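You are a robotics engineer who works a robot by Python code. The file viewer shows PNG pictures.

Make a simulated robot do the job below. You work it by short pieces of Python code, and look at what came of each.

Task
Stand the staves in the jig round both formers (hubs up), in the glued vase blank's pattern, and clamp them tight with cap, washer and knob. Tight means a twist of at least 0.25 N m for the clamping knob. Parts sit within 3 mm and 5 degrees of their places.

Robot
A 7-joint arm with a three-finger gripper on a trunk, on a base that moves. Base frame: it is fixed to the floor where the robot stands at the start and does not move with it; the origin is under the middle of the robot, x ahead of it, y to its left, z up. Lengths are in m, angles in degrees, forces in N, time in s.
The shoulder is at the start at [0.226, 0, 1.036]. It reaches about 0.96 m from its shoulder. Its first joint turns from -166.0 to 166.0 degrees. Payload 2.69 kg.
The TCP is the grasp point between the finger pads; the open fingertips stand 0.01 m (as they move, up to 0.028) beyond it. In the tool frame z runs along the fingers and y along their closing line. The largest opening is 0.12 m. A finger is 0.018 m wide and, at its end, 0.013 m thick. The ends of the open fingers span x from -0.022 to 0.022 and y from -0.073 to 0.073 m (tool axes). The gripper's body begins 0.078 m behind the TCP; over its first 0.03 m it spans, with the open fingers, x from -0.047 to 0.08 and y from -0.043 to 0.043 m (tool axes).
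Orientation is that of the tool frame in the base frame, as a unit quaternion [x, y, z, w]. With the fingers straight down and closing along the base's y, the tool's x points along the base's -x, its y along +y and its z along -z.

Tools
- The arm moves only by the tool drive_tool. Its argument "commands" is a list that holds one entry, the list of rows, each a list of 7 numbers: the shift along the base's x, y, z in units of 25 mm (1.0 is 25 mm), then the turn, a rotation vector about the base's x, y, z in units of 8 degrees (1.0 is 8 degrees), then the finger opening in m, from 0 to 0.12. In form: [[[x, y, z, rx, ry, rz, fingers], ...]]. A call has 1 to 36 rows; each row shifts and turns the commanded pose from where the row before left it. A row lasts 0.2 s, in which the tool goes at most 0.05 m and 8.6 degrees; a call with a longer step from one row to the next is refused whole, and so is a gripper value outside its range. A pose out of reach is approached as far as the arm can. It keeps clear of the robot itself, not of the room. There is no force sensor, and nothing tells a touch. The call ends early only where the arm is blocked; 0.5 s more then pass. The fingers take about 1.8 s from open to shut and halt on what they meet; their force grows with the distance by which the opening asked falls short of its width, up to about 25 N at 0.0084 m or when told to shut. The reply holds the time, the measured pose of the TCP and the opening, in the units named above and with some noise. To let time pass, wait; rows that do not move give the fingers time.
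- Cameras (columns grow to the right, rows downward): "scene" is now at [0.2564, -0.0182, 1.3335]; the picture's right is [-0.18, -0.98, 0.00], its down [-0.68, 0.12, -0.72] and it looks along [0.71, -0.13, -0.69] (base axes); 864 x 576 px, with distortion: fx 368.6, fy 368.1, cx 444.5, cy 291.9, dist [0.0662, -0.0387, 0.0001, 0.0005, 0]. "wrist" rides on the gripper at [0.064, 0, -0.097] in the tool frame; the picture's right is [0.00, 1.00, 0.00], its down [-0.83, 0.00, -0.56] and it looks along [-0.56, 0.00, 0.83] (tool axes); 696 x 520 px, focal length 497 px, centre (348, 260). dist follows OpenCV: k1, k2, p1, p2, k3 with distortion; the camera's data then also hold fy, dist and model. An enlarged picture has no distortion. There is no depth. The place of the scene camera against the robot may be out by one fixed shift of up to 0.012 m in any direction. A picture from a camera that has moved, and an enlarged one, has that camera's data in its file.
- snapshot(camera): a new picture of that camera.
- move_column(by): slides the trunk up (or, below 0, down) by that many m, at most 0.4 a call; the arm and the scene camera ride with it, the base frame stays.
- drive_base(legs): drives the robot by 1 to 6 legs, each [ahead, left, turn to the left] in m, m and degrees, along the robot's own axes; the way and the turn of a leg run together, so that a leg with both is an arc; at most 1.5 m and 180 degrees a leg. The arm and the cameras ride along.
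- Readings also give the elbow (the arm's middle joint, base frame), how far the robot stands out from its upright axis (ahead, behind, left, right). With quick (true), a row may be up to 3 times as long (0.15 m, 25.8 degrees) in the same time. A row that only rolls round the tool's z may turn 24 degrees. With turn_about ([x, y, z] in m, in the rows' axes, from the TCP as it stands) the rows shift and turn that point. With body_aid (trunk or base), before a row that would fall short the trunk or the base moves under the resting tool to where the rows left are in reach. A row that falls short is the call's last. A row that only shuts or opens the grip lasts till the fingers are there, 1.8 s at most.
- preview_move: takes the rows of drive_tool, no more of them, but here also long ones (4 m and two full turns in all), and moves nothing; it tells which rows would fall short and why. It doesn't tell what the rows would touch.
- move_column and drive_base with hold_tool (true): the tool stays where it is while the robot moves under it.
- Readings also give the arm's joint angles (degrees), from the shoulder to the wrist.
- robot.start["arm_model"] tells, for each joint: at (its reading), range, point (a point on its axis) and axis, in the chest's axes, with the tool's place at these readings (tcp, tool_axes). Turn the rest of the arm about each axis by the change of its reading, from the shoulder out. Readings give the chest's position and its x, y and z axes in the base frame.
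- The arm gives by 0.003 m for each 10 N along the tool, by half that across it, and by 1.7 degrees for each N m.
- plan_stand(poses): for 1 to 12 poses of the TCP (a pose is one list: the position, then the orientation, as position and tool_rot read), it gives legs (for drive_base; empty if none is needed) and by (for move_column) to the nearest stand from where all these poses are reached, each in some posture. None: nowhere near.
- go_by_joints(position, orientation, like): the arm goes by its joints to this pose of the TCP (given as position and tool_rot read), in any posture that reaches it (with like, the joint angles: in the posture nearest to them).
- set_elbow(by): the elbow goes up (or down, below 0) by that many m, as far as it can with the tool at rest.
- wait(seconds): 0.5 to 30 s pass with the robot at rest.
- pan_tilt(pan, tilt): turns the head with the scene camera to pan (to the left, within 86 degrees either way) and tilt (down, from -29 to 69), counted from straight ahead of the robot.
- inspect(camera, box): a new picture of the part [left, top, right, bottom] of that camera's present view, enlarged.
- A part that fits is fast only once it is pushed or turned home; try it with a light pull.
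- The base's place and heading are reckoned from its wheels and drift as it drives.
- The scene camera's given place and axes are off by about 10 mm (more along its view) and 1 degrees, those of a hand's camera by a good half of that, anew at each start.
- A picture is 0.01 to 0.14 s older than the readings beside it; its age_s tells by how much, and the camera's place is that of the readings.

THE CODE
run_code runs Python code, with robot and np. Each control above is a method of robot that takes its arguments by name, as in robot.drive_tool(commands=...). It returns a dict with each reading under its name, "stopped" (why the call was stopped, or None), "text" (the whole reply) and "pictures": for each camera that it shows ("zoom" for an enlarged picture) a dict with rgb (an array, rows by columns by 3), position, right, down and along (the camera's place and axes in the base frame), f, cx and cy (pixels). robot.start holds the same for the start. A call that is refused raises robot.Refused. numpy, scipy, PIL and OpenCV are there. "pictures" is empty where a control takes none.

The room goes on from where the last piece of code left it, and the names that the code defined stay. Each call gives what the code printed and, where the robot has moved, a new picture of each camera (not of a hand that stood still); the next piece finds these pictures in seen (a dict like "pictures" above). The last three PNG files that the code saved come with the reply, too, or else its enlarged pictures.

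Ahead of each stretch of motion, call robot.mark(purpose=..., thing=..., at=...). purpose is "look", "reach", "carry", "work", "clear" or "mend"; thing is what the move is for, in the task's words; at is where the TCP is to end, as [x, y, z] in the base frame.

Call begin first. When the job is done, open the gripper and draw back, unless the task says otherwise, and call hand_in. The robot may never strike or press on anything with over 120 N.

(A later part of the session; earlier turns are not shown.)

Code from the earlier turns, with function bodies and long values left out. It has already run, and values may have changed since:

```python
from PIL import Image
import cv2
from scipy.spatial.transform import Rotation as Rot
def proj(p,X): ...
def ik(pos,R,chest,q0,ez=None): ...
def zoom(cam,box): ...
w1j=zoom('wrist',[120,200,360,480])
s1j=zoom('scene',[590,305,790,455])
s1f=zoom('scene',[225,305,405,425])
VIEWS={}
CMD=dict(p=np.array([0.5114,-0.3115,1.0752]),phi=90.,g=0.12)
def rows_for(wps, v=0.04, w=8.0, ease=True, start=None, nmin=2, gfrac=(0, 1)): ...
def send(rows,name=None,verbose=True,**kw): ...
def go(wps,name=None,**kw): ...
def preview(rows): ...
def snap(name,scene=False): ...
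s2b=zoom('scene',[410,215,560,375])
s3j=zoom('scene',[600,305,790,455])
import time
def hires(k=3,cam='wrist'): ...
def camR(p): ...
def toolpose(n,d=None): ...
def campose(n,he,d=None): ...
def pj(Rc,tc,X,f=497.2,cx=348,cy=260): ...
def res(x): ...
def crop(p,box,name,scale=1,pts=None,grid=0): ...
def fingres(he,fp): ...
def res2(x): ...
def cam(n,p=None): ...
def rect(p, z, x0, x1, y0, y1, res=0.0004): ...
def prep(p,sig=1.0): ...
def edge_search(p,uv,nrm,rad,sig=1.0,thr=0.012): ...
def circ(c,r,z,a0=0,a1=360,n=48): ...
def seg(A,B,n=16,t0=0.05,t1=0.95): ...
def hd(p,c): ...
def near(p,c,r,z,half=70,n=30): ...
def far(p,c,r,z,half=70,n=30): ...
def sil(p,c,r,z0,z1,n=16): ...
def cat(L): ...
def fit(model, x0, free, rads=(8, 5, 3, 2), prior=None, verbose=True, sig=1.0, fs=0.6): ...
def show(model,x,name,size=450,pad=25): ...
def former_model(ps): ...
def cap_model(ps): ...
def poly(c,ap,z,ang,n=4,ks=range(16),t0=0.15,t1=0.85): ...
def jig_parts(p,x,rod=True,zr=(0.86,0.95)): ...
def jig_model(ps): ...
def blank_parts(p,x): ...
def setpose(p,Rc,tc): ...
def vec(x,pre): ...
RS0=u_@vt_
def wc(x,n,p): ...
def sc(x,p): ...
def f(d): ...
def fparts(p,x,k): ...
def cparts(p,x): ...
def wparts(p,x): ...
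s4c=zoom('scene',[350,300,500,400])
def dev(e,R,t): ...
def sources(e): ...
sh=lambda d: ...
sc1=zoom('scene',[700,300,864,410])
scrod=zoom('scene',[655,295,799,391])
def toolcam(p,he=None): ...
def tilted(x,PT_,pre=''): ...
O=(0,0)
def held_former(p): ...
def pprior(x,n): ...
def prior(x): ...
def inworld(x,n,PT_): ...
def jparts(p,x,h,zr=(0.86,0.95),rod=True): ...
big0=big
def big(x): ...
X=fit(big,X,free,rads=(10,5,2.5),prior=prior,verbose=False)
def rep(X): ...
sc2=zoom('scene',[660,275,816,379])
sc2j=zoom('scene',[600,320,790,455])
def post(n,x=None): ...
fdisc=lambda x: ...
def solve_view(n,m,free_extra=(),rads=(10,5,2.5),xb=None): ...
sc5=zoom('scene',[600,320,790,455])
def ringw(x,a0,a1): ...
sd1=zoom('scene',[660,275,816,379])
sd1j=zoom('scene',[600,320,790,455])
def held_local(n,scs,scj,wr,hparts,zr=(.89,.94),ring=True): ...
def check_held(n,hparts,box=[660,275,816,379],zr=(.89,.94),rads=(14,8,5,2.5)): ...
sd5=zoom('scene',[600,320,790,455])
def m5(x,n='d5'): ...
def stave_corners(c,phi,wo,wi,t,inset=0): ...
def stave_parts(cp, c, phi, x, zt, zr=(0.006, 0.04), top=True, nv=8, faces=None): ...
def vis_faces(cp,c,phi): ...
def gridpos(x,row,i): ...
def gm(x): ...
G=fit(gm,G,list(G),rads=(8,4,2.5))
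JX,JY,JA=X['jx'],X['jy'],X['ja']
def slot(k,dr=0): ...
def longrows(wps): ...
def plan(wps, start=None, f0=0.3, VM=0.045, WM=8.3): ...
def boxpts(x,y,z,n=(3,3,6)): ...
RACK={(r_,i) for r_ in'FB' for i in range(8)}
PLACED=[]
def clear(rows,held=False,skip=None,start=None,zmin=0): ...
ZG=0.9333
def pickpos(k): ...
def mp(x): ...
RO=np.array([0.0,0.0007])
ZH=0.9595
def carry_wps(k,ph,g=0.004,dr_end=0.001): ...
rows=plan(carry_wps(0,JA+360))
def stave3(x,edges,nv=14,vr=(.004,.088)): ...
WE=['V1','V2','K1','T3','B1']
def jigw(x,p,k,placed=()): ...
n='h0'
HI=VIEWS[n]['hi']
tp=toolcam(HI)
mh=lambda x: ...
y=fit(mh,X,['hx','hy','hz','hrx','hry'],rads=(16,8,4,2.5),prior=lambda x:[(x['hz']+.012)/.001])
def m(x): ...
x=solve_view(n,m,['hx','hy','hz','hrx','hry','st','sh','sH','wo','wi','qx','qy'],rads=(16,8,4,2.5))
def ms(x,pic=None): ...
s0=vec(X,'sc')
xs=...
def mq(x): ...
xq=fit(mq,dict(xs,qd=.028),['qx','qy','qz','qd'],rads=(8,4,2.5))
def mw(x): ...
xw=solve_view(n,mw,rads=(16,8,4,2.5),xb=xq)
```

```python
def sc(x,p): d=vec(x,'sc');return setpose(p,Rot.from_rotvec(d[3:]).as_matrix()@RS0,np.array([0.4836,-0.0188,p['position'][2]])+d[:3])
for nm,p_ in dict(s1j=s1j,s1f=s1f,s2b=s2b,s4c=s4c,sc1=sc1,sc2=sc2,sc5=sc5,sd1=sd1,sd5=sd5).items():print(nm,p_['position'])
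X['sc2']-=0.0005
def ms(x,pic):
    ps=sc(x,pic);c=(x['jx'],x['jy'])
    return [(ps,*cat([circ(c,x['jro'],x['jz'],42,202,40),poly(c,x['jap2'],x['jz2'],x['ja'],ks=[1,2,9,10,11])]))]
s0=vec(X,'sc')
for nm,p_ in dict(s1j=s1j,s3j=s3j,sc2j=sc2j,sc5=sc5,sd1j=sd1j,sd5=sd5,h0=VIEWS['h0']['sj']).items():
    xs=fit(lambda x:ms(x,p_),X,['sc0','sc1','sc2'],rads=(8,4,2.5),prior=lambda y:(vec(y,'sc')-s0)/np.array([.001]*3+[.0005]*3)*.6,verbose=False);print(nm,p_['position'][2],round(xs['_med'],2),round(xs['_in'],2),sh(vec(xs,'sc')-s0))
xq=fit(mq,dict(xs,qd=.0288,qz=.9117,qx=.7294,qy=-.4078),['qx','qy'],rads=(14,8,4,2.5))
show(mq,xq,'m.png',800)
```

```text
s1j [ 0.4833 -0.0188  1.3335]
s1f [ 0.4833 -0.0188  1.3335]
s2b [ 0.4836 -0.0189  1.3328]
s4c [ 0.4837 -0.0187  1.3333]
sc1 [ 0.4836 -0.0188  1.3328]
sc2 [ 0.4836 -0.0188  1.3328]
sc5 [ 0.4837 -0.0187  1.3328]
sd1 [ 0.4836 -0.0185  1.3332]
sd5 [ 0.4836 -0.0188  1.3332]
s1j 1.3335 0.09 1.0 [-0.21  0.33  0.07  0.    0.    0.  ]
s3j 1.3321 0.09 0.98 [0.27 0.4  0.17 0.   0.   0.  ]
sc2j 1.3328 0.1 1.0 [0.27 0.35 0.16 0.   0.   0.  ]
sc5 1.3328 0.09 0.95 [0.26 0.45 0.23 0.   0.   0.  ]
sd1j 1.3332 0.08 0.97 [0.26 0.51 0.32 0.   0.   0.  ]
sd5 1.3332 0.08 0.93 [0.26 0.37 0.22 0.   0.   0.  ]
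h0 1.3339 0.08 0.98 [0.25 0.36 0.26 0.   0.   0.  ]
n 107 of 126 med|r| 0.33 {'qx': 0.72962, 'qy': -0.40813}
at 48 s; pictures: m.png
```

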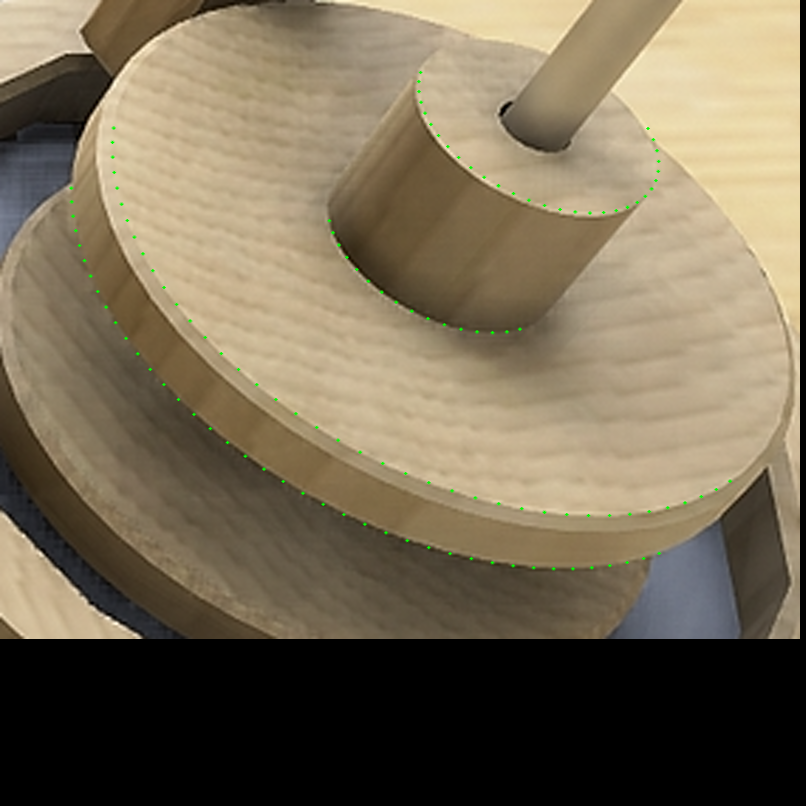

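```python
def sc(x,p):
    d=vec(x,'sc');p0_=p.get('rawpos',p['position']);q=setpose(p,Rot.from_rotvec(d[3:]).as_matrix()@RS0,np.array(p0_)+d[:3]);q['rawpos']=p0_;return q
X['sc0']+=.0002;X['sc1']+=.0004;X['sc2']+=.0002
X.update(qx=.7295,qy=-.4080,qz=.9117,qd=.028,frd=.046,fch=.0015,q1x=.7291,q1y=-.4081,q1z=.8717,hx=-.0003,hy=.0003,hz=-.0546,hrx=-.0027,hry=-.0042,jap=.062,jch=.002)
for n_ in('c5','d5','h0'):
    d=post(n_);X.update({n_+'_%d'%i:d[i] for i in range(6)})
vn=['W1','a1','a2','a3','a4','g1','c1','c5','d5','h0']
def big(x):
    o=big0(x);c=(x['jx'],x['jy']);q=(x['qx'],x['qy']);q1=(x['q1x'],x['q1y'])
    def add(p,*L): o.append((p,*cat(list(L))))
    top=circ(c,x['rtr'],x['rtz'],n=20);rt=x['frd']-x['fch']
    add(wc(x,'a1',VIEWS['a1']['z']['top']),top);add(wc(x,'c1',VIEWS['c1']['z']['top']),top);add(sc(x,scrod),top);add(wc(x,'W1',w1j),top)
    p=wc(x,'g1',VIEWS['g1']['hi']);add(p,fparts(p,x,'f1'))
    p=wc(x,'c1',VIEWS['c1']['hi']);add(p,wparts(p,x))
    pl=lambda ks:cat([poly(c,x['jap2'],x['jz2'],x['ja'],ks=ks,n=6),poly(c,x['jap'],x['jz'],x['ja'],ks=ks,n=6)])
    p=wc(x,'c5',VIEWS['c5']['hi']);add(p,ringw(x,80,125),ringw(x,235,280),pl([5,6,11,12,13]),poly(c,x['jap2'],x['jz2'],x['ja'],ks=[0,1]),sil(p,c,x['jrr'],.885,.95,16),circ(q1,x['frh'],x['q1z'],100,260,20),circ(q1,rt,x['q1z']-x['qd'],100,260,40))
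    p=wc(x,'d5',VIEWS['d5']['hi']);add(p,ringw(x,80,115),ringw(x,245,280),pl([5,6,11,12]),sil(p,c,x['jrr'],.92,.95,16),circ(q,x['frh'],x['qz'],100,260,24),circ(q,rt,x['qz']-x['qd'],100,260,40),circ(q,x['frd'],x['qz']-x['qd']-x['fch'],100,260,40))
    p=wc(x,'h0',VIEWS['h0']['hi']);a=x['ja'];add(p,top,sil(p,c,x['jrr'],.925,.955,10),circ(c,x['jro'],x['jz'],a+15,a+50,16),pl([1,2,6,7]),circ(q,x['frh'],x['qz'],a+10,a+170,20),circ(q,rt,x['qz']-x['qd'],a+30,a+170,40),circ(q,x['frd'],x['qz']-x['qd']-x['fch'],a+30,a+150,40))
    p=sc(x,VIEWS['h0']['sj']);add(p,top,circ(c,x['jro'],x['jz'],42,202,40),circ(q,x['frh'],x['qz'],40,230,30),circ(q,rt,x['qz']-x['qd'],80,200,30),circ(q,x['frd'],x['qz']-x['qd']-x['fch'],50,200,40))
    return o
free=[k for k in X if k[0]!='_' and (k[:2] in('sc','he','fp','ch') and k[-1].isdigit() and len(k)==3 or k.split('_')[0] in vn and '_' in k)]+'ro0 ro1 ro2 f1x f1y f2x f2y fzt frh frb frd fch cx cy czt crh crd cz1 jx jy jz jap ja jro jrr jap2 jz2 bx by bz bo bi ba wx wy wz wr rtz rtr qx qy qz qd q1x q1y q1z'.split()
t0=time.time();X=fit(big,X,free,rads=(9,5,2.5),prior=prior,verbose=False);print(time.time()-t0,X['_med'],X['_in']);rep(X)
show(lambda x:big(x)[-4:],X,'m.png',620)
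```

```text
69.46251940727234 0.1458355787547841 0.8629848229342327
he [ 0.29  3.3  -1.56  0.3   0.06 -0.25] sc [ 5.3  14.23 -4.7  -0.16  0.3  -0.04] ch [-0.13 -0.46 -0.26 -0.   -0.01 -0.21] ro [0.1  0.77 0.52 0.   0.   0.  ]
W1 [ 0.06  0.37 -0.06 -0.06 -0.04 -0.05] [1.  2.2 5.6 0.6]
a1 [ 0.98  0.51  0.83 -0.04  0.03 -0.13] [2.1 4.4 5.4 1.7]
a2 [-0.27 -0.86  0.33 -0.34 -0.05 -0.15] [11.2  7.3  1.   8.5]
a3 [ 0.64  0.95 -0.15  0.03 -0.04 -0.01] [1.  1.1 2.7 7.6]
a4 [ 0.68  1.26  0.57 -0.04  0.13  0.03] [1.7 0.8 5.1 2.5]
g1 [-0.34  1.95  0.37 -0.03  0.16  0.11] [3.8 2.5 2.5 2.9]
c1 [-0.48  0.77  1.02  0.05 -0.01 -0.03] [0.8 5.1 6.  3.4]
c5 [-0.31  1.15  1.22 -0.02 -0.    0.04] [0.9 3.1 1.9 0.5]
d5 [-0.16  1.    1.39 -0.12  0.04 -0.09] [2.3 5.9 7.7 3. ]
h0 [ 0.31  1.4   0.17  0.01 -0.16 -0.2 ] [4.4 2.9 8.2 7. ]
{'f1x': 0.8462, 'f1y': 0.2, 'f2x': 0.8466, 'f2y': 0.102, 'fzt': 0.8676, 'frh': 0.015, 'frb': 0.0044, 'frd': 0.0455, 'cx': 0.8601, 'cy': -0.0277, 'czt': 0.8669, 'crh': 0.017, 'crd': 0.0719, 'cz1': 0.8469, 'jx': 0.729, 'jy': -0.4079, 'jz': 0.8486, 'jap': 0.0625, 'ja': -7.8644, 'jro': 0.0759, 'jrr': 0.004, 'jap2': 0.0605, 'jz2': 0.8465, 'bx': 1.0126, 'by': -0.1426, 'bz': 0.9222, 'bo': 0.0597, 'bi': 0.0462, 'ba': 0.2516, 'wx': 0.8925, 'wy': -0.1626, 'wz': 0.8426, 'wr': 0.014, 'tz': 0.829, 'rtz': 0.9814, 'rtr': 0.003, 'hx': -0.0003, 'hy': 0.0003, 'hz': -0.0546, 'hrx': -0.0027, 'hry': -0.0042, 'fz1': 0.0094, 'fch': 0.0015, 'qx': 0.7291, 'qy': -0.4077, 'qz': 0.9124, 'pr': 0.0863, 'pz': 0.8291, 'sxF': 0.9897, 'sxB': 1.0514, 'sy': 0.0842, 'sp': 0.0409, 'sk': 0.0002, 'wo': 0.0237, 'wi': 0.0181, 'st': 0.0137, 'sch': 0.0011, 'szt': 0.9224, 'sa': 179.6192, 'sh': 0.0025, 'sH': 0.0945, 'qd': 0.0279, 'q1x': 0.729, 'q1y': -0.408, 'q1z': 0.8724, 'jch': 0.002}
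at 48 s; pictures: m.png
```

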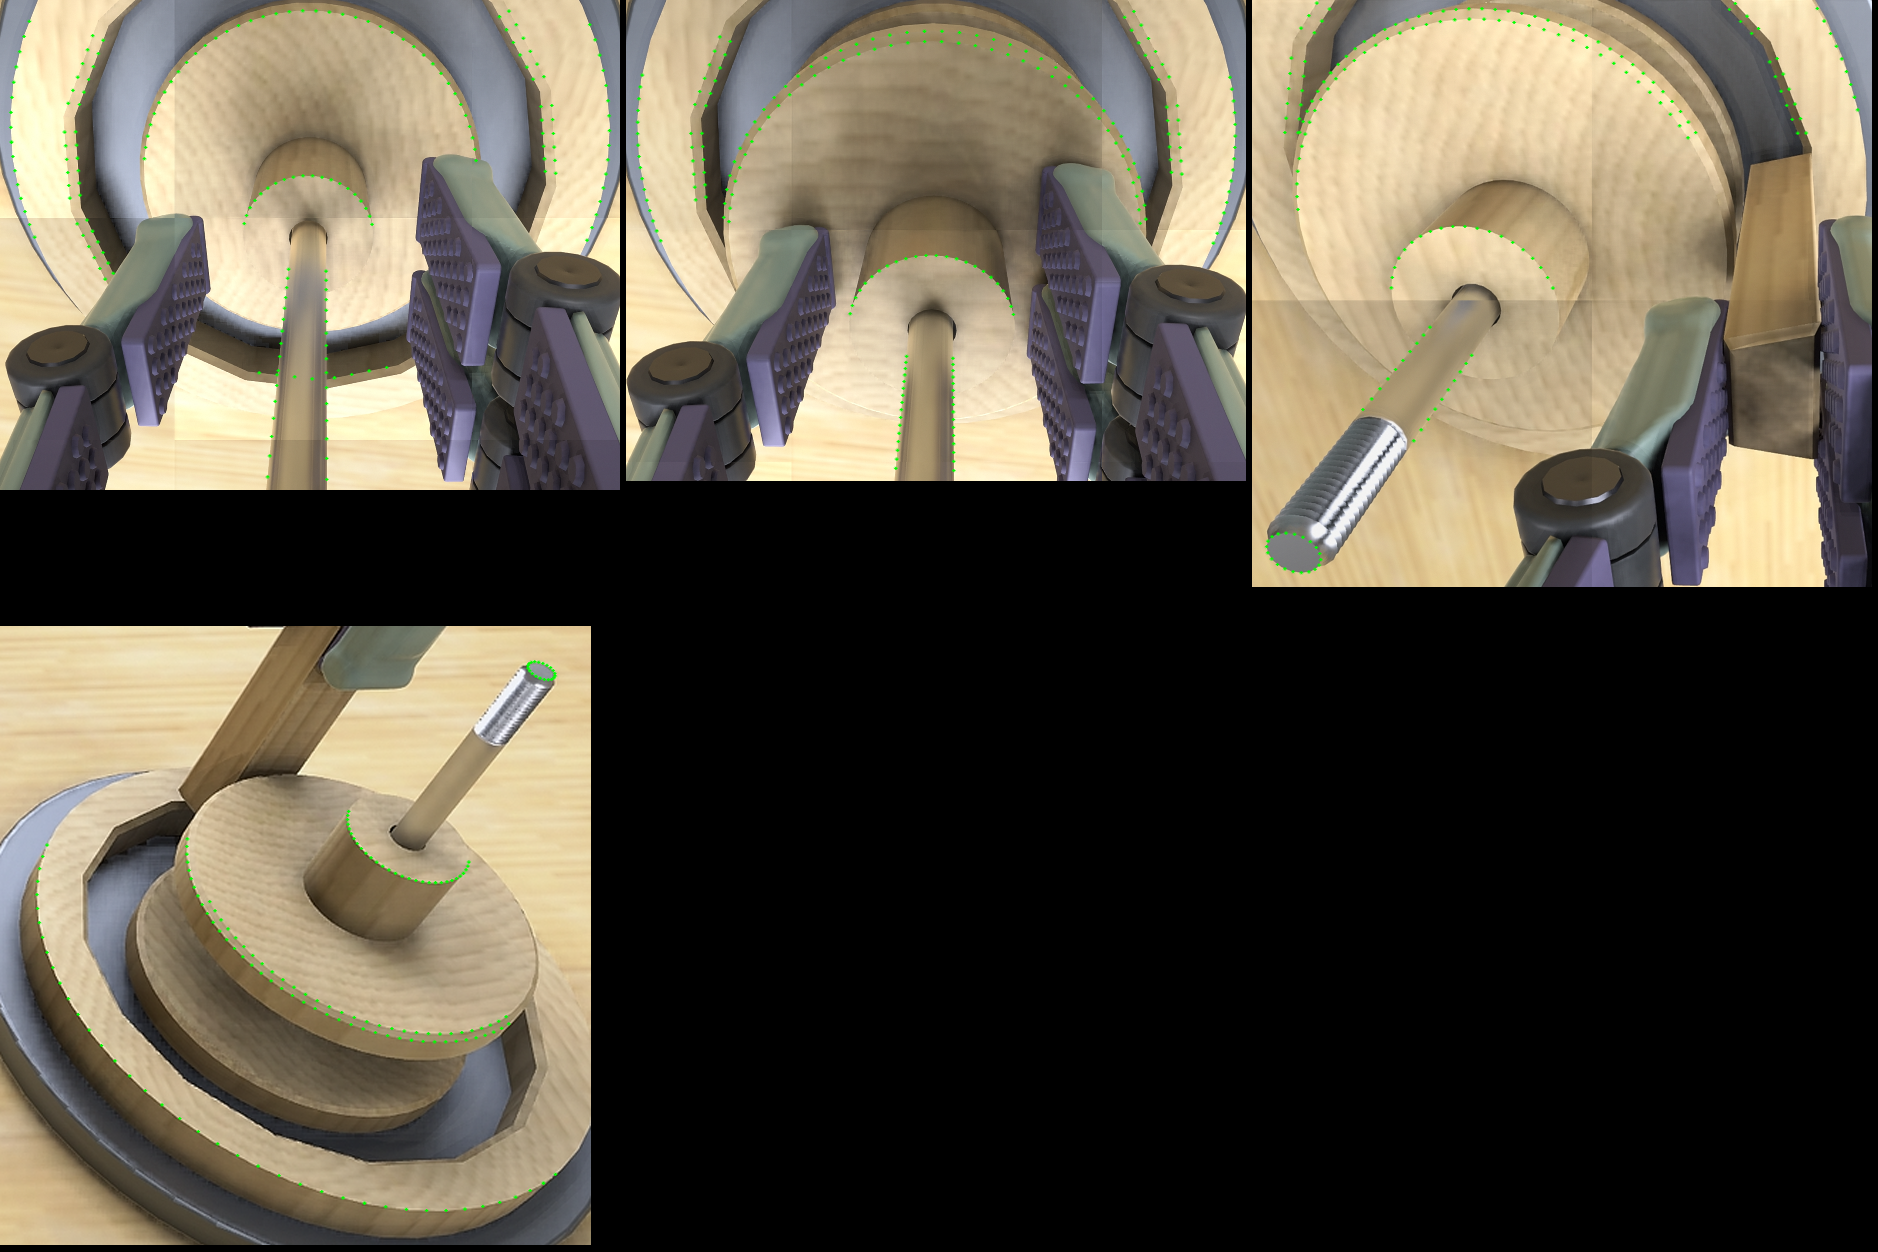

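```python
HE=vec(X,'he');DV={n_:vec(X,n_+'_') for n_ in vn};JX,JY,JA=X['jx'],X['jy'],X['ja'];RS=0.0533
X.update(pr=.0863,pz=.8300)
sst=zoom('scene',[620,280,764,376]);wst=zoom('wrist',[222,80,462,280])
X.update(hx=-.0003,hy=0,hz=-.012,hrx=0,hry=0,st=.0136,wo=.0236,wi=.0182,sh=.0025,sch=.001,sH=.0945)
SE=['V1','v2','K1','T0','B1']
def m(x):
    p=wc(x,n,wst);ps=sc(x,sst);L=lambda E,**k:inworld(x,n,tilted(x,stave3(x,E,**k),'h'))
    return [(p,*L(WE+['T1'])),(ps,*L(SE,vr=(.006,.085)))]
show(m,X,'m0.png',700,pad=60)
crop(sst,[200,100,620,450],'a.png',2.2);Image.fromarray(wst['rgb']).save('b.png')
```

```text
at 48 s; pictures: m0.png, a.png, b.png
```

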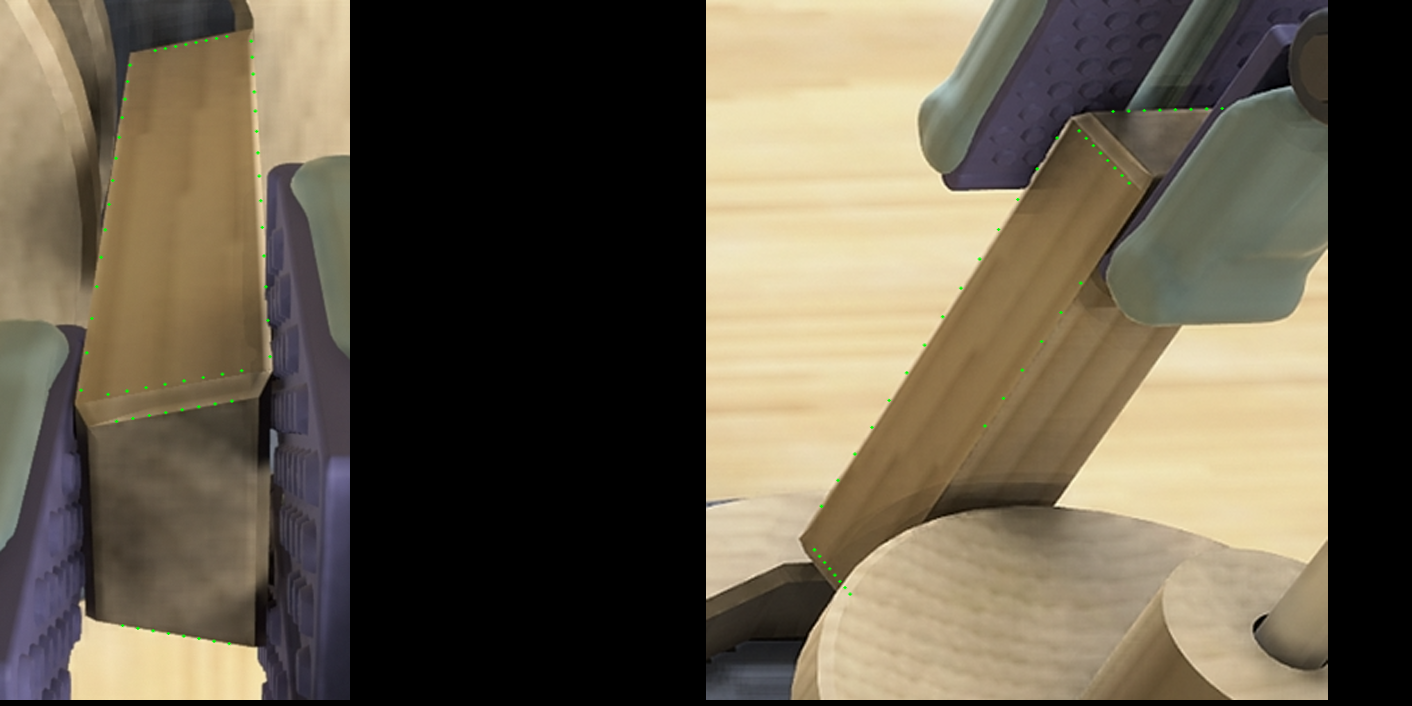

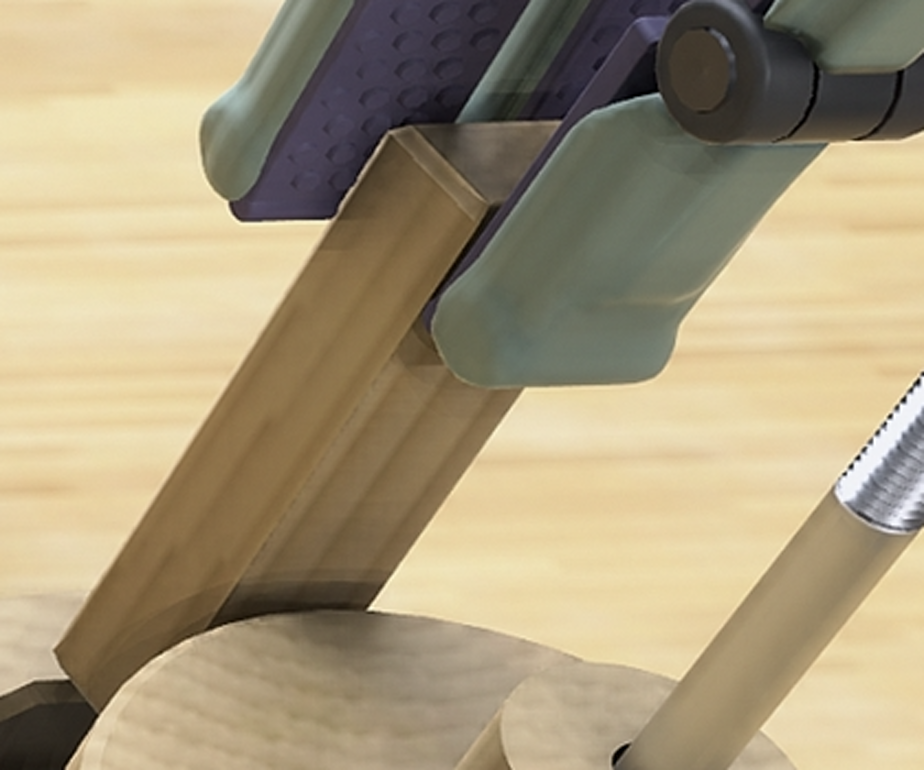

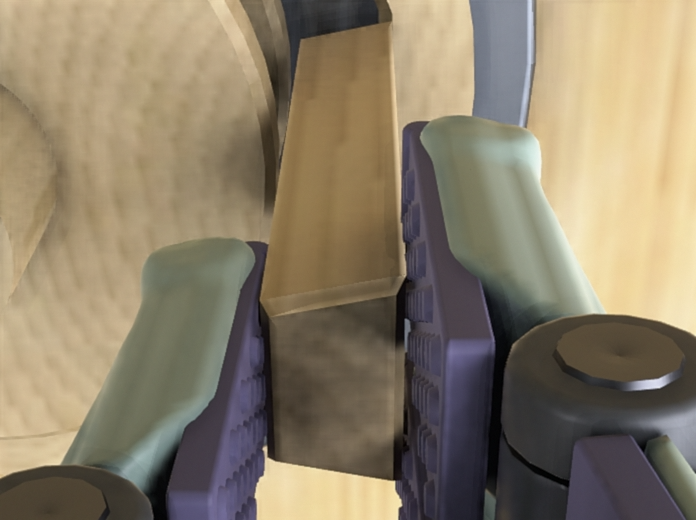

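```python
X.update(sh=.0015,sch=.0011)
y=fit(m,X,['hx','hy','hz','hrx','hry','sh','sch','sH','st'],rads=(6,4,2.5),prior=lambda x:[(x['sH']-.0946)/.0005,(x['st']-.0136)/.0001,(x['sh']-.0015)/.0003])
show(m,y,'m0.png',700,pad=60)
def stave_err(x,n,k):
    P=inworld(x,n,tilted(x,(np.array([[0,0,0],[0,0,-x['sH']]]),np.zeros((2,3))),'h'))[0]
    a=np.radians(JA+22.5*k);nr=np.array([np.cos(a),np.sin(a)]);tg=np.array([-nr[1],nr[0]])
    d=P[:,:2]-slot(k);return np.c_[d@nr,d@tg,P[:,2]],d
print(stave_err(y,n,0)[0])
```

```text
n 85 of 104 med|r| 0.15 {'hx': -0.00014, 'hy': -0.00027, 'hz': -0.01224, 'hrx': -7e-05, 'hry': 0.00079, 'sh': 0.00185, 'sch': 0.00108, 'sH': 0.09501, 'st': 0.01359}
[[0.0013 0.0008 0.9474]
 [0.0016 0.001  0.8524]]
at 48 s; pictures: m0.png
```

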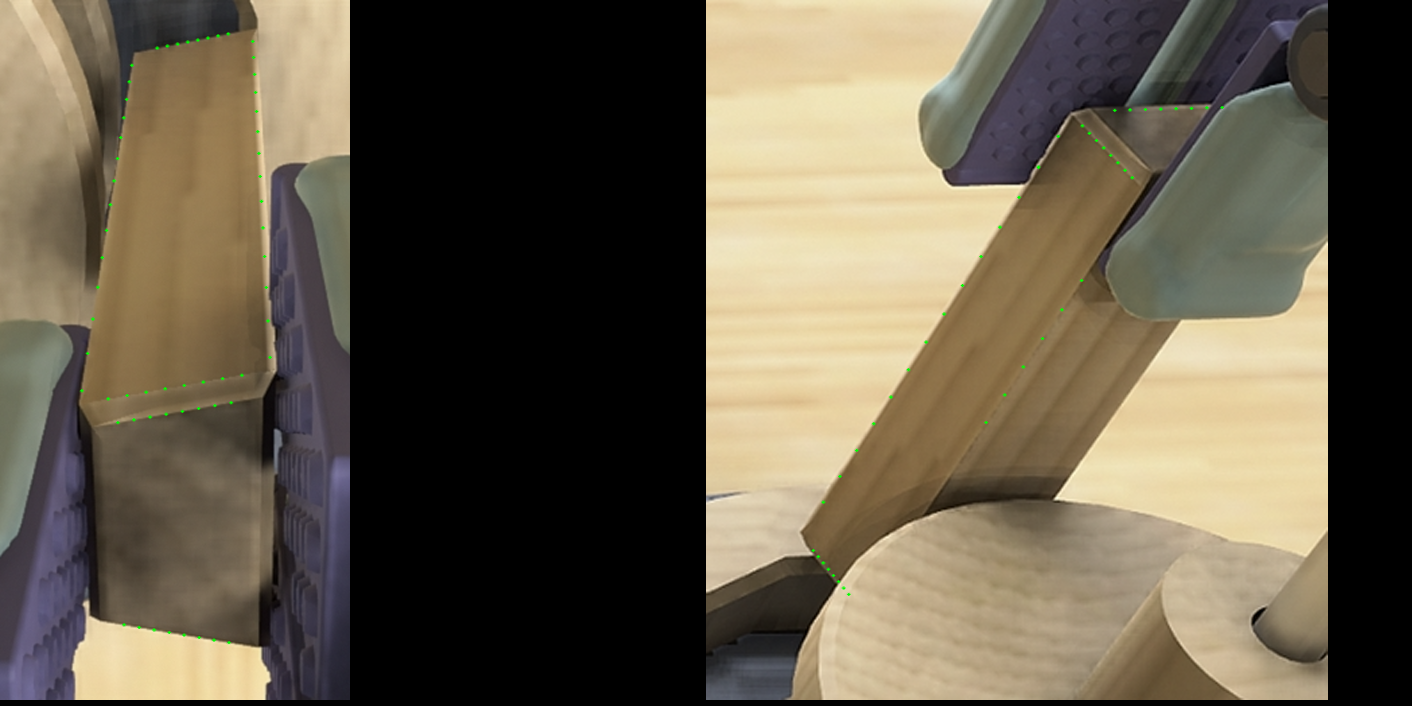

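```python
X.update({k:y[k] for k in['hx','hy','hz','hrx','hry','sh','sch','sH','st']})
ZP=0.8324
def inhand(pic,x0=None,rads=(10,6,3,2),E=None,hz0=-.012,verbose=False):
    tp=toolcam(pic);mh=lambda x:[(tp,*tilted(x,stave3(x,E or WE+['T1']),'h'))]
    y=fit(mh,x0 or X,['hx','hy','hz','hrx','hry'],rads=rads,prior=lambda x:[(x['hz']-hz0)/.0007,(x['hy']+.0003)/.0003,x['hrx']/.004],verbose=False)
    if verbose:print('in hand',[round(float(y[k])*1000,2) for k in['hx','hy','hz']],np.degrees([y['hrx'],y['hry']]).round(2),round(y['_med'],2),round(y['_in'],2))
    return y,mh
def jigw(x,p,k,placed=(),low=False):
    c=(x['jx'],x['jy']);q=(x['qx'],x['qy']);a=x['ja']+22.5*k;rt=x['frd']-x['fch']
    L=[circ(c,x['rtr'],x['rtz'],n=16),sil(p,c,x['jrr'],.935,.955,8),circ(q,x['frh'],x['qz'],a+10,a+170,20)]
    free=lambda j:(j%16) not in placed
    if free(k+1) and free(k+2) and free(k+3): L+=[circ(c,x['jro'],x['jz'],a+15,a+50,16),poly(c,x['jap2'],x['jz2'],x['ja'],ks=[k+1,k+2],n=6),poly(c,x['jap'],x['jz'],x['ja'],ks=[k+1,k+2],n=6),circ(q,rt,x['qz']-x['qd'],a+30,a+100,24)]
    else: L+=[circ(c,x['jro'],x['jz'],a+12,a+30,12)]
    return cat(L)
def view_pose(n,k,pic,rads=(12,6,3,2)):
    x=dict(X);d=post(n);x.update({n+'_%d'%i:d[i] for i in range(6)})
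    def mw(x): p=wc(x,n,pic);return [(p,*jigw(x,p,k,PLACED))]
    return fit(mw,x,[n+'_%d'%i for i in range(6)],rads=rads,prior=lambda y:pprior(y,n)*.6,verbose=False),mw
def measure(n,k,hz0=-.012):
    snap(n);pic=zoom('wrist',[0,0,464,346]);VIEWS[n]['pic']=pic
    pz=zoom('wrist',[222,80,462,280]);VIEWS[n]['pz']=pz
    y,mh=inhand(pz,hz0=hz0,verbose=True);x,mw=view_pose(n,k,pic,rads=(8,4,2,1.5))
    x.update({a:y[a] for a in['hx','hy','hz','hrx','hry']});e,d=stave_err(x,n,k)
    print('pose',sh(vec(x,n+'_')),'readings',sh(post(n)),round(x['_med'],2),round(x['_in'],2));print('top r,t',(e[0,:2]*1000).round(2),'foot r,t',(e[1,:2]*1000).round(2),'foot z above plate',round((e[1,2]-ZP)*1000,2))
    show(lambda _:mw(x)+mh(y),None,'m.png',520)
    return x,e,d
a=np.radians(JA);dxy=-0.0014*np.array([np.cos(a),np.sin(a)])-0.0005*np.array([-np.sin(a),np.cos(a)])
p=CMD['p'];ph=CMD['phi'];t=p[:2]+dxy
rows=plan([(*t,p[2]-.004,ph,.004,.15),(*t,p[2]-.0203,ph,.004,.08)],f0=.08);print(len(rows))
r=send(rows,'i0');x,e,d=measure('i0',0)
```

```text
5
i0 t 49.1 cmd [ 0.7817 -0.4164  0.9392] 352.2 err mm [-0.8  1.1 -0.1] rot [ 0.08 -0.09 -0.18] fk [-0.2  2.8  0.2] w 0.014 q [4.3, 123.2, 101.6, 93.2, 57.0, 78.6, -172.6] stop None
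in hand [-0.46, -0.01, -11.69] [ 0.2  -0.03] 0.14 0.62
pose [-0.75  1.17  0.13  0.05 -0.15 -0.23] readings [-0.31  0.85 -0.25  0.05 -0.16 -0.23] 0.16 0.63
top r,t [-0.82  0.28] foot r,t [-0.26  0.34] foot z above plate 0.23
at 49 s; pictures: scene, wrist, m.png
```

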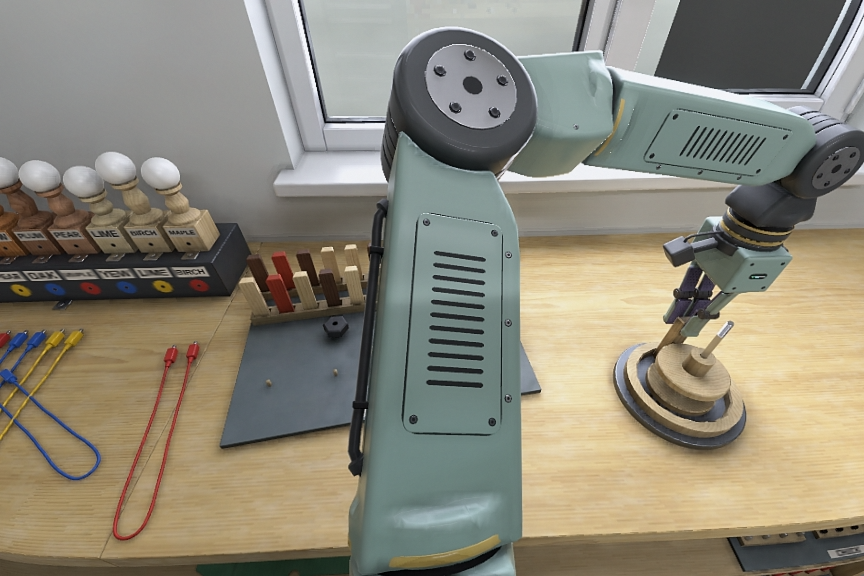

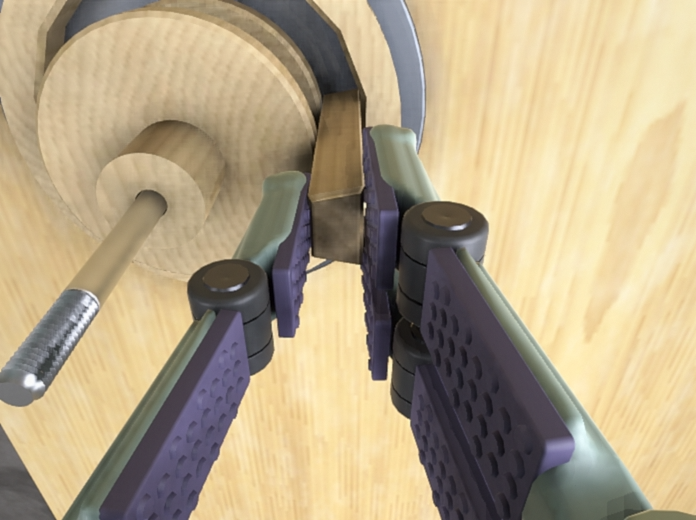

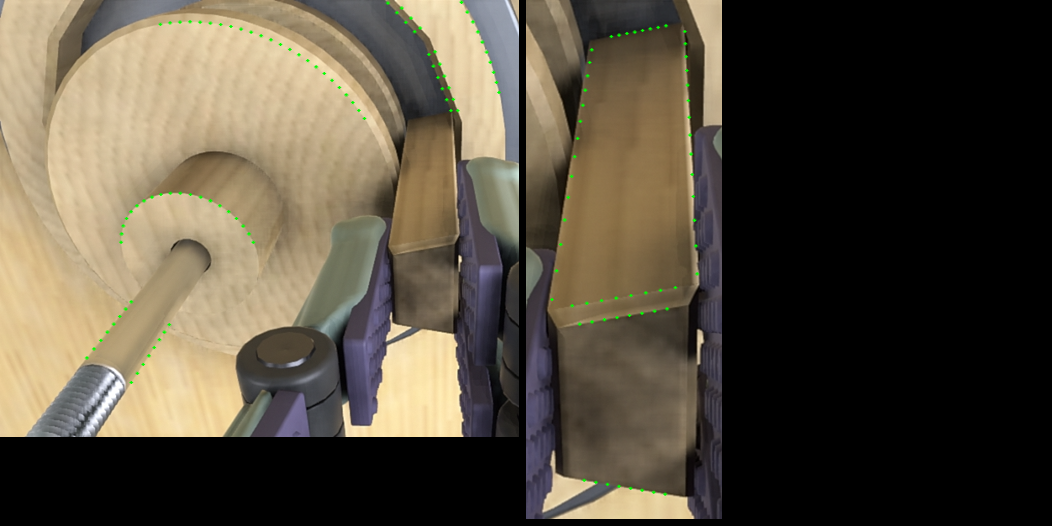

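```python
SEQ=[('F',7),('B',5),('F',6),('F',5),('F',3),('F',4),('B',6),('B',7),('B',4),('B',2),('B',3),('F',2),('B',0),('F',0),('F',1),('B',1)]
COL=dict(zip([('B',i) for i in range(8)]+[('F',i) for i in range(8)],'DRDLLDRR'+'LRLDLLLL'))
print(''.join(COL[k] for k in SEQ),len(set(SEQ)))
NAME=dict(L='light',D='dark',R='red')
def sname(k): return '%s stave %d'%(NAME[COL[SEQ[k]]],k+1)
PO=np.array([0.0009,-0.0022]);GO=0.024
def pickpos(k): return gridpos(G,*k)+PO
def return_wps(s,g=GO,zg=ZG):
    p=CMD['p'];S=p[:2];ph=CMD['phi'];dph=180-ph;d=s-S;L=np.linalg.norm(d);u=d/L;J=np.array([JX,JY]);t=(J-S)@u
    hi=t>-0.025
    w=[(*S,p[2]+0.028,ph,g,.7)]
    if hi: w+=[(*(S+u*0.006),1.015,ph+0.04*dph,g,1),(*(S+u*0.06),1.035,ph+0.18*dph,g,1)]
    else: w+=[(*(S+u*0.035),0.995,ph+0.1*dph,g,1)]
    w+=[(*(s-u*0.09),1.012,ph+0.85*dph,g,1),(*(s-u*0.012),0.985,ph+0.99*dph,g,.8),(*s,0.961,180,g,.45),(*s,zg,180,g,.12)]
    return w
def inrack(n):
    snap(n);pz=zoom('wrist',[222,120,462,300]);VIEWS[n]['pz']=pz;tp=toolcam(pz)
    mh=lambda x:[(tp,*tilted(x,stave3(x,['K0','K2','K1','T3','T1']),'h'))]
    best=None
    for hx0 in(-.002,0,.002):
        for hy0 in(-.0012,0,.0012):
            y=fit(mh,dict(X,hx=hx0,hy=hy0,hz=-.012,hrx=0,hry=0),['hx','hy','hz'],rads=(8,4,2),prior=lambda x:[(x['hz']+.012)/.0005],verbose=False)
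            if best is None or y['_in']>best['_in']:best=y
    y=best;print('stave top in hand mm',[round(float(y[k])*1000,2) for k in['hx','hy','hz']],round(y['_in'],2),'readings',sh(post(n)));show(mh,y,'k.png',300,pad=60);return y
def release_and_fetch(k):
    robot.mark(purpose='clear',thing=sname(k-1),at=[float(CMD['p'][0]),float(CMD['p'][1]),0.99])
    send([[0,0,0,0,0,0,GO]],'o%d'%(k-1),verbose=False)
    if k-1 not in PLACED:PLACED.append(k-1)
    snap('o%d'%(k-1))
    s=pickpos(SEQ[k]);rows=plan(return_wps(s),f0=.2);c=clear(rows,skip=SEQ[k]);print(len(rows),c)
    assert c['rod'][0]>6 and c['blank'][0]>1 and c['rack'][0]>4
    robot.mark(purpose='reach',thing=sname(k),at=[*map(float,s),ZG])
    r=send(rows,'p%d'%k);assert r['stopped'] is None
    return inrack('p%d'%k)
y=release_and_fetch(1)
```

```text
LDLLDLRRLDLLDLRR 16
27 {'rod': (14.4, 0), 'blank': (60.9, 20), 'cap': (104.7, 26), 'former': (31.7, 0), 'hub': (13.9, 0), 'rack': (6.6, 26), 'ring': (5.0, 0)}
p1 t 55.6 cmd [1.0526 0.0206 0.9333] 180.0 err mm [-1.   1.7  0. ] rot [-0.08 -0.08 -0.16] fk [-2.   2.9  0.3] w 0.0244 q [-40.5, 99.2, 81.6, 75.3, 83.0, 100.4, 54.1] stop None
numpy/_core/fromnumeric.py:3860: RuntimeWarning: Mean of empty slice.
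  return _methods._mean(a, axis=axis, dtype=dtype,
numpy/_core/_methods.py:144: RuntimeWarning: invalid value encountered in scalar divide
  ret = ret.dtype.type(ret / rcount)
stave top in hand mm [0.5, -0.45, -11.49] 0.7 readings [-1.11  1.41 -0.76 -0.07  0.02 -0.2 ]
at 56 s; pictures: scene, wrist, k.png
```

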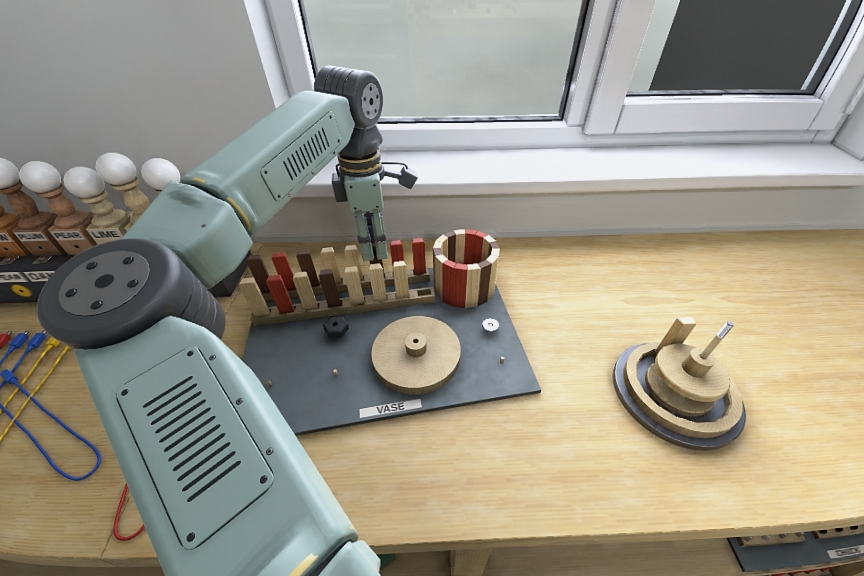

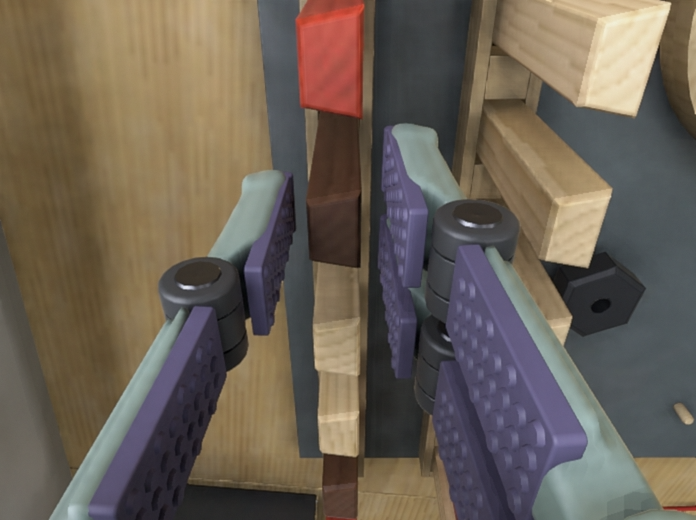

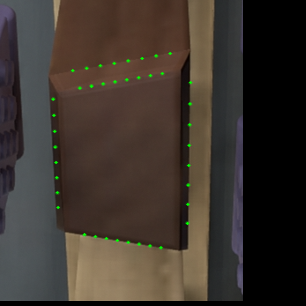

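```python
def tang(k): a=np.radians(JA+22.5*k);return np.array([-np.sin(a),np.cos(a)])
def radial(k): a=np.radians(JA+22.5*k);return np.array([np.cos(a),np.sin(a)])
RO=np.array([0.0,0.0008]);ZH=0.9600
def carry_wps(k,ph,g=0.004,dr_end=0.001,dt_end=0.0012):
    p=CMD['p'];e=slot(k,dr_end)+tang(k)*dt_end-RO;dph=ph-180
    top=slot(k,0.014)+tang(k)*dt_end*3-RO;S=p[:2]
    d=top-S;L=np.linalg.norm(d);u=d/L;J=np.array([JX,JY]);t=(J-S)@u;side=np.array([-u[1],u[0]]);off=(top-J)@side
    mids=[]
    if t<L and abs(off)<0.045:
        sg=1 if off>=0 else -1;mids=[(t/L,J+side*sg*0.047)]
    w=[(*S,p[2]+0.03,180,g,.7),(*(S+u*0.004),1.025,180+0.06*dph,g,1),(*(S+u*0.045),1.05,180+0.18*dph,g,1)]
    if mids:
        f,m=mids[0];w+=[(*(S+(m-S)*0.6),1.053,180+0.55*dph,g,1),(*m,1.052,180+0.86*dph,g,1)]
    else: w+=[(*(top-u*0.05),1.052,180+0.86*dph,g,1)]
    w+=[(*top,1.036,180+0.985*dph,g,.9),(*(slot(k,0.007)+tang(k)*dt_end*2-RO),0.99,ph,g,.6),(*e,ZH,ph,g,.12)]
    return w
def inhand(pic,x0=None,rads=(10,6,3,2),E=None,hz0=-.012,verbose=False):
    tp=toolcam(pic);mh=lambda x:[(tp,*tilted(x,stave3(x,E or ['V2','K1','T3','B1','T1']),'h'))];best=None
    for hx0 in(-.001,0,.001):
        y=fit(mh,dict(x0 or X,hx=hx0,hy=-.00025,hz=hz0,hrx=0,hry=0),['hx','hy','hz','hry'],rads=rads,prior=lambda x:[(x['hz']-hz0)/.0003,(x['hy']+.00025)/.0001],verbose=False)
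        if best is None or y['_in']>best['_in']:best=y
    y=best
    if verbose:print('in hand',[round(float(y[k])*1000,2) for k in['hx','hy','hz']],np.degrees([y['hrx'],y['hry']]).round(2),round(y['_med'],2),round(y['_in'],2))
    return y,mh
def view_pose(n,k,pics,rads=(12,6,3,2)):
    x=dict(X);d=post(n);x.update({n+'_%d'%i:d[i] for i in range(6)})
    def mw(x):
        p=wc(x,n,pics[0]);p2=wc(x,n,pics[1]);c=(x['jx'],x['jy'])
        return [(p,*jigw(x,p,k,PLACED)),(p2,*cat([circ(c,x['rtr'],x['rtz'],n=20),sil(p2,c,x['jrr'],.945,.957,6)]))]
    return fit(mw,x,[n+'_%d'%i for i in range(6)],rads=rads,prior=lambda y:pprior(y,n)*.6,verbose=False),mw
HZ={}
def measure(n,k):
    snap(n);pics=[zoom('wrist',[40,0,440,300]),zoom('wrist',[0,230,280,440])];VIEWS[n]['pic']=pics
    pz=zoom('wrist',[222,80,462,280]);VIEWS[n]['pz']=pz
    y,mh=inhand(pz,hz0=HZ.get(k,-.012),verbose=True);x,mw=view_pose(n,k,pics,rads=(12,6,3,1.5))
    x.update({a:y[a] for a in['hx','hy','hz','hrx','hry']});e,d=stave_err(x,n,k)
    print('pose',sh(vec(x,n+'_')),'readings',sh(post(n)),round(x['_med'],2),round(x['_in'],2));print('top r,t',(e[0,:2]*1000).round(2),'foot r,t',(e[1,:2]*1000).round(2),'foot z above plate',round((e[1,2]-ZP)*1000,2))
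    show(lambda _:mw(x)+mh(y),None,'m.png',420);VIEWS[n]['fit']=x
    return x,e,d
def grip_and_carry(k,y,dx=0.0,**kw):
    # virtual hand frame x = base +y, y = base -x at the rack
    c=np.array([-(y['hy']+.00025),y['hx']-dx]);c=np.where(np.abs(c)>0.0007,c*0.6,0)
    r=send([[c[0]/.025,c[1]/.025,0,0,0,0,0.019]]*int(np.any(c))+[[0,0,0,0,0,0,0.004]],'g%d_'%k)
    assert 0.0125<r['gripper_width']<0.0155
    HZ[k]=y['hz'];RACK.discard(SEQ[k])
    rows=plan(carry_wps(k,JA+22.5*k,**kw),f0=.2);c=clear(rows,True);print(len(rows),c)
    assert c['rod'][0]>8 and c['blank'][0]>0.5 and c['rack'][0]>4
    t=robot.preview_move(commands=[[[float(v) for v in r_] for r_ in rows]])['text'];assert 'every row' in t,t
    robot.mark(purpose='carry',thing=sname(k),at=[*map(float,slot(k)),0.9392])
    r=send(rows,'h%d'%k);assert r['stopped'] is None
    return measure('h%d'%k,k)
x,e,d=grip_and_carry(1,y)
```

```text
g1_ t 56.4 cmd [1.0526 0.0206 0.9333] 180.0 err mm [-1.   1.7  0.1] rot [-0.08 -0.08 -0.16] fk [-2.   2.9  0.3] w 0.0139 q [-40.5, 99.2, 81.6, 75.3, 83.0, 100.4, 54.1] stop None
26 {'rod': (15.1, 25), 'blank': (22.8, 8), 'cap': (93.9, 9), 'former': (1.6, 25), 'hub': (27.8, 25), 'rack': (5.0, 0), 'ring': (0.0, 24)}
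h1 t 62.1 cmd [ 0.7812 -0.3938  0.96  ] 14.6 err mm [-0.5  3.2  0. ] rot [-0.09  0.07 -0.09] fk [-1.3  2.   0.3] w 0.0139 q [0.5, 102.2, 77.4, 96.0, 76.3, 100.9, 156.1] stop None
in hand [0.48, -0.27, -11.55] [0.   1.14] 0.18 0.74
pose [-0.76  1.89  0.35 -0.08  0.06 -0.01] readings [-0.71  1.87 -0.03 -0.08  0.03 -0.01] 0.15 0.65
top r,t [0.26 1.95] foot r,t [0.13 3.73] foot z above plate 21.4
at 62 s; pictures: scene, wrist, m.png
```

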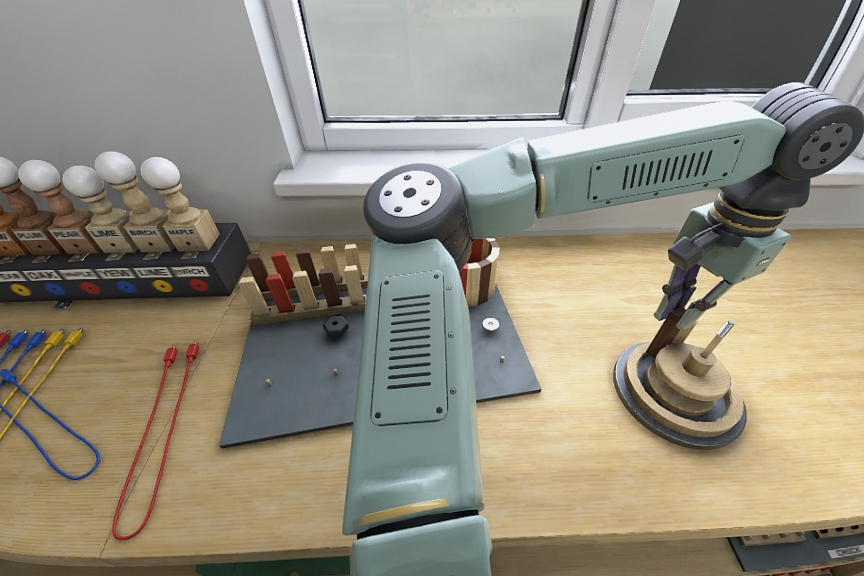

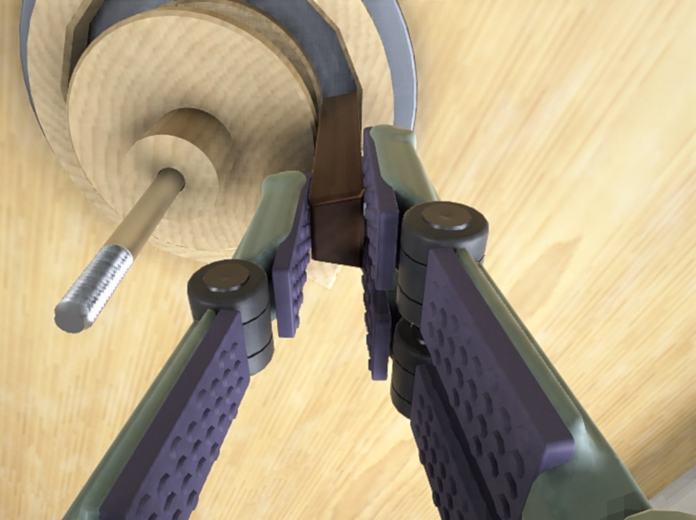

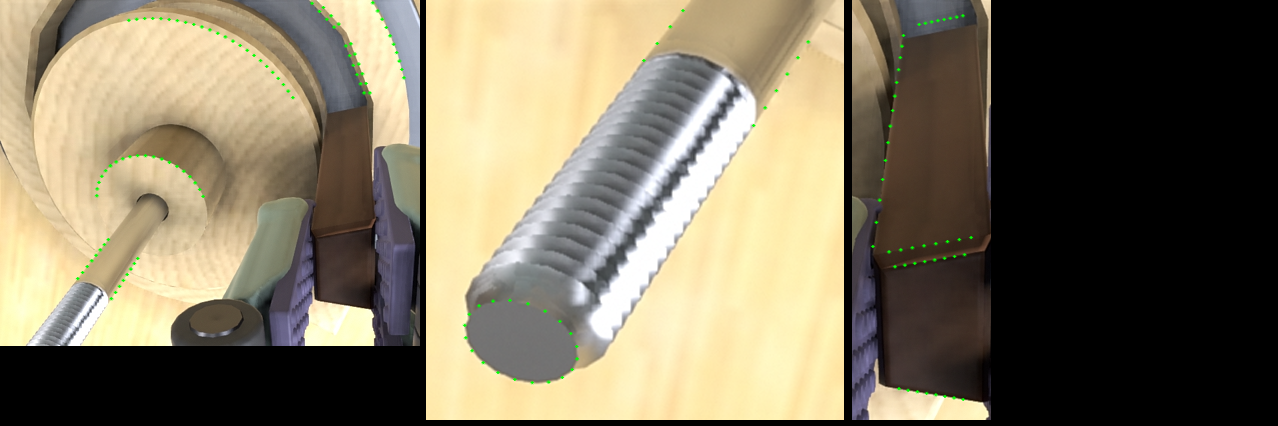

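```python
def gscore(p,P,T):
    I=prep(p,1.0);uv=proj(p,P);t=proj(p,P+1e-4*T)-uv;t/=np.linalg.norm(t,axis=1)[:,None];nn=np.stack([-t[:,1],t[:,0]],1)
    s=lambda q:cv2.remap(I,(q[:,0:1]-.5).astype(np.float32),(q[:,1:2]-.5).astype(np.float32),cv2.INTER_LINEAR,borderMode=cv2.BORDER_REPLICATE)[:,0]
    return float(np.linalg.norm((s(uv+nn)-s(uv-nn)).mean(0)))
def inhand(pic,x0=None,rads=(3,2),E=None,hz0=-.012,verbose=False,foot=True):
    tp=toolcam(pic);E=E or ['K1','T3','B1','T1'];mh=lambda x:[(tp,*tilted(x,stave3(x,E),'h'))]
    y=dict(x0 or X,hy=-.00025,hz=hz0,hrx=0,hry=0);S=lambda y,e:gscore(tp,*tilted(y,stave3(y,[e]),'h'))
    g=np.arange(-.004,.004,.00005);y['hx']=g[np.argmax([sum(np.sqrt(S(dict(y,hx=v),e)) for e in('K1','T1','T3')) for v in g])]
    if foot:
        g=np.radians(np.arange(-2.5,2.5,.04));y['hry']=g[np.argmax([S(dict(y,hry=v),'B1') for v in g])]
    y=fit(mh,y,['hx','hz']+(['hry'] if foot else ['hy']),rads=rads,prior=lambda x:[(x['hz']-hz0)/.0003],verbose=False)
    if verbose:print('in hand',[round(float(y[k])*1000,2) for k in['hx','hy','hz']],np.degrees([y['hrx'],y['hry']]).round(2),round(y['_med'],2),round(y['_in'],2))
    return y,mh
for nn in('i0',):inhand(VIEWS[nn]['pz'],verbose=True)
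inhand(wst,verbose=True)
x,e,d=measure('h1',1)
```

```text
in hand [-0.22, -0.25, -12.09] [ 0.   -0.02] 0.11 0.94
in hand [-0.22, -0.25, -12.1] [0.   0.02] 0.08 0.97
in hand [0.61, -0.25, -11.67] [ 0.   -0.12] 0.11 0.69
pose [-0.76  1.89  0.35 -0.08  0.06 -0.01] readings [-0.71  1.87 -0.03 -0.08  0.03 -0.01] 0.13 0.65
top r,t [0.28 1.82] foot r,t [0.15 1.52] foot z above plate 21.26
at 62 s; pictures: m.png
```

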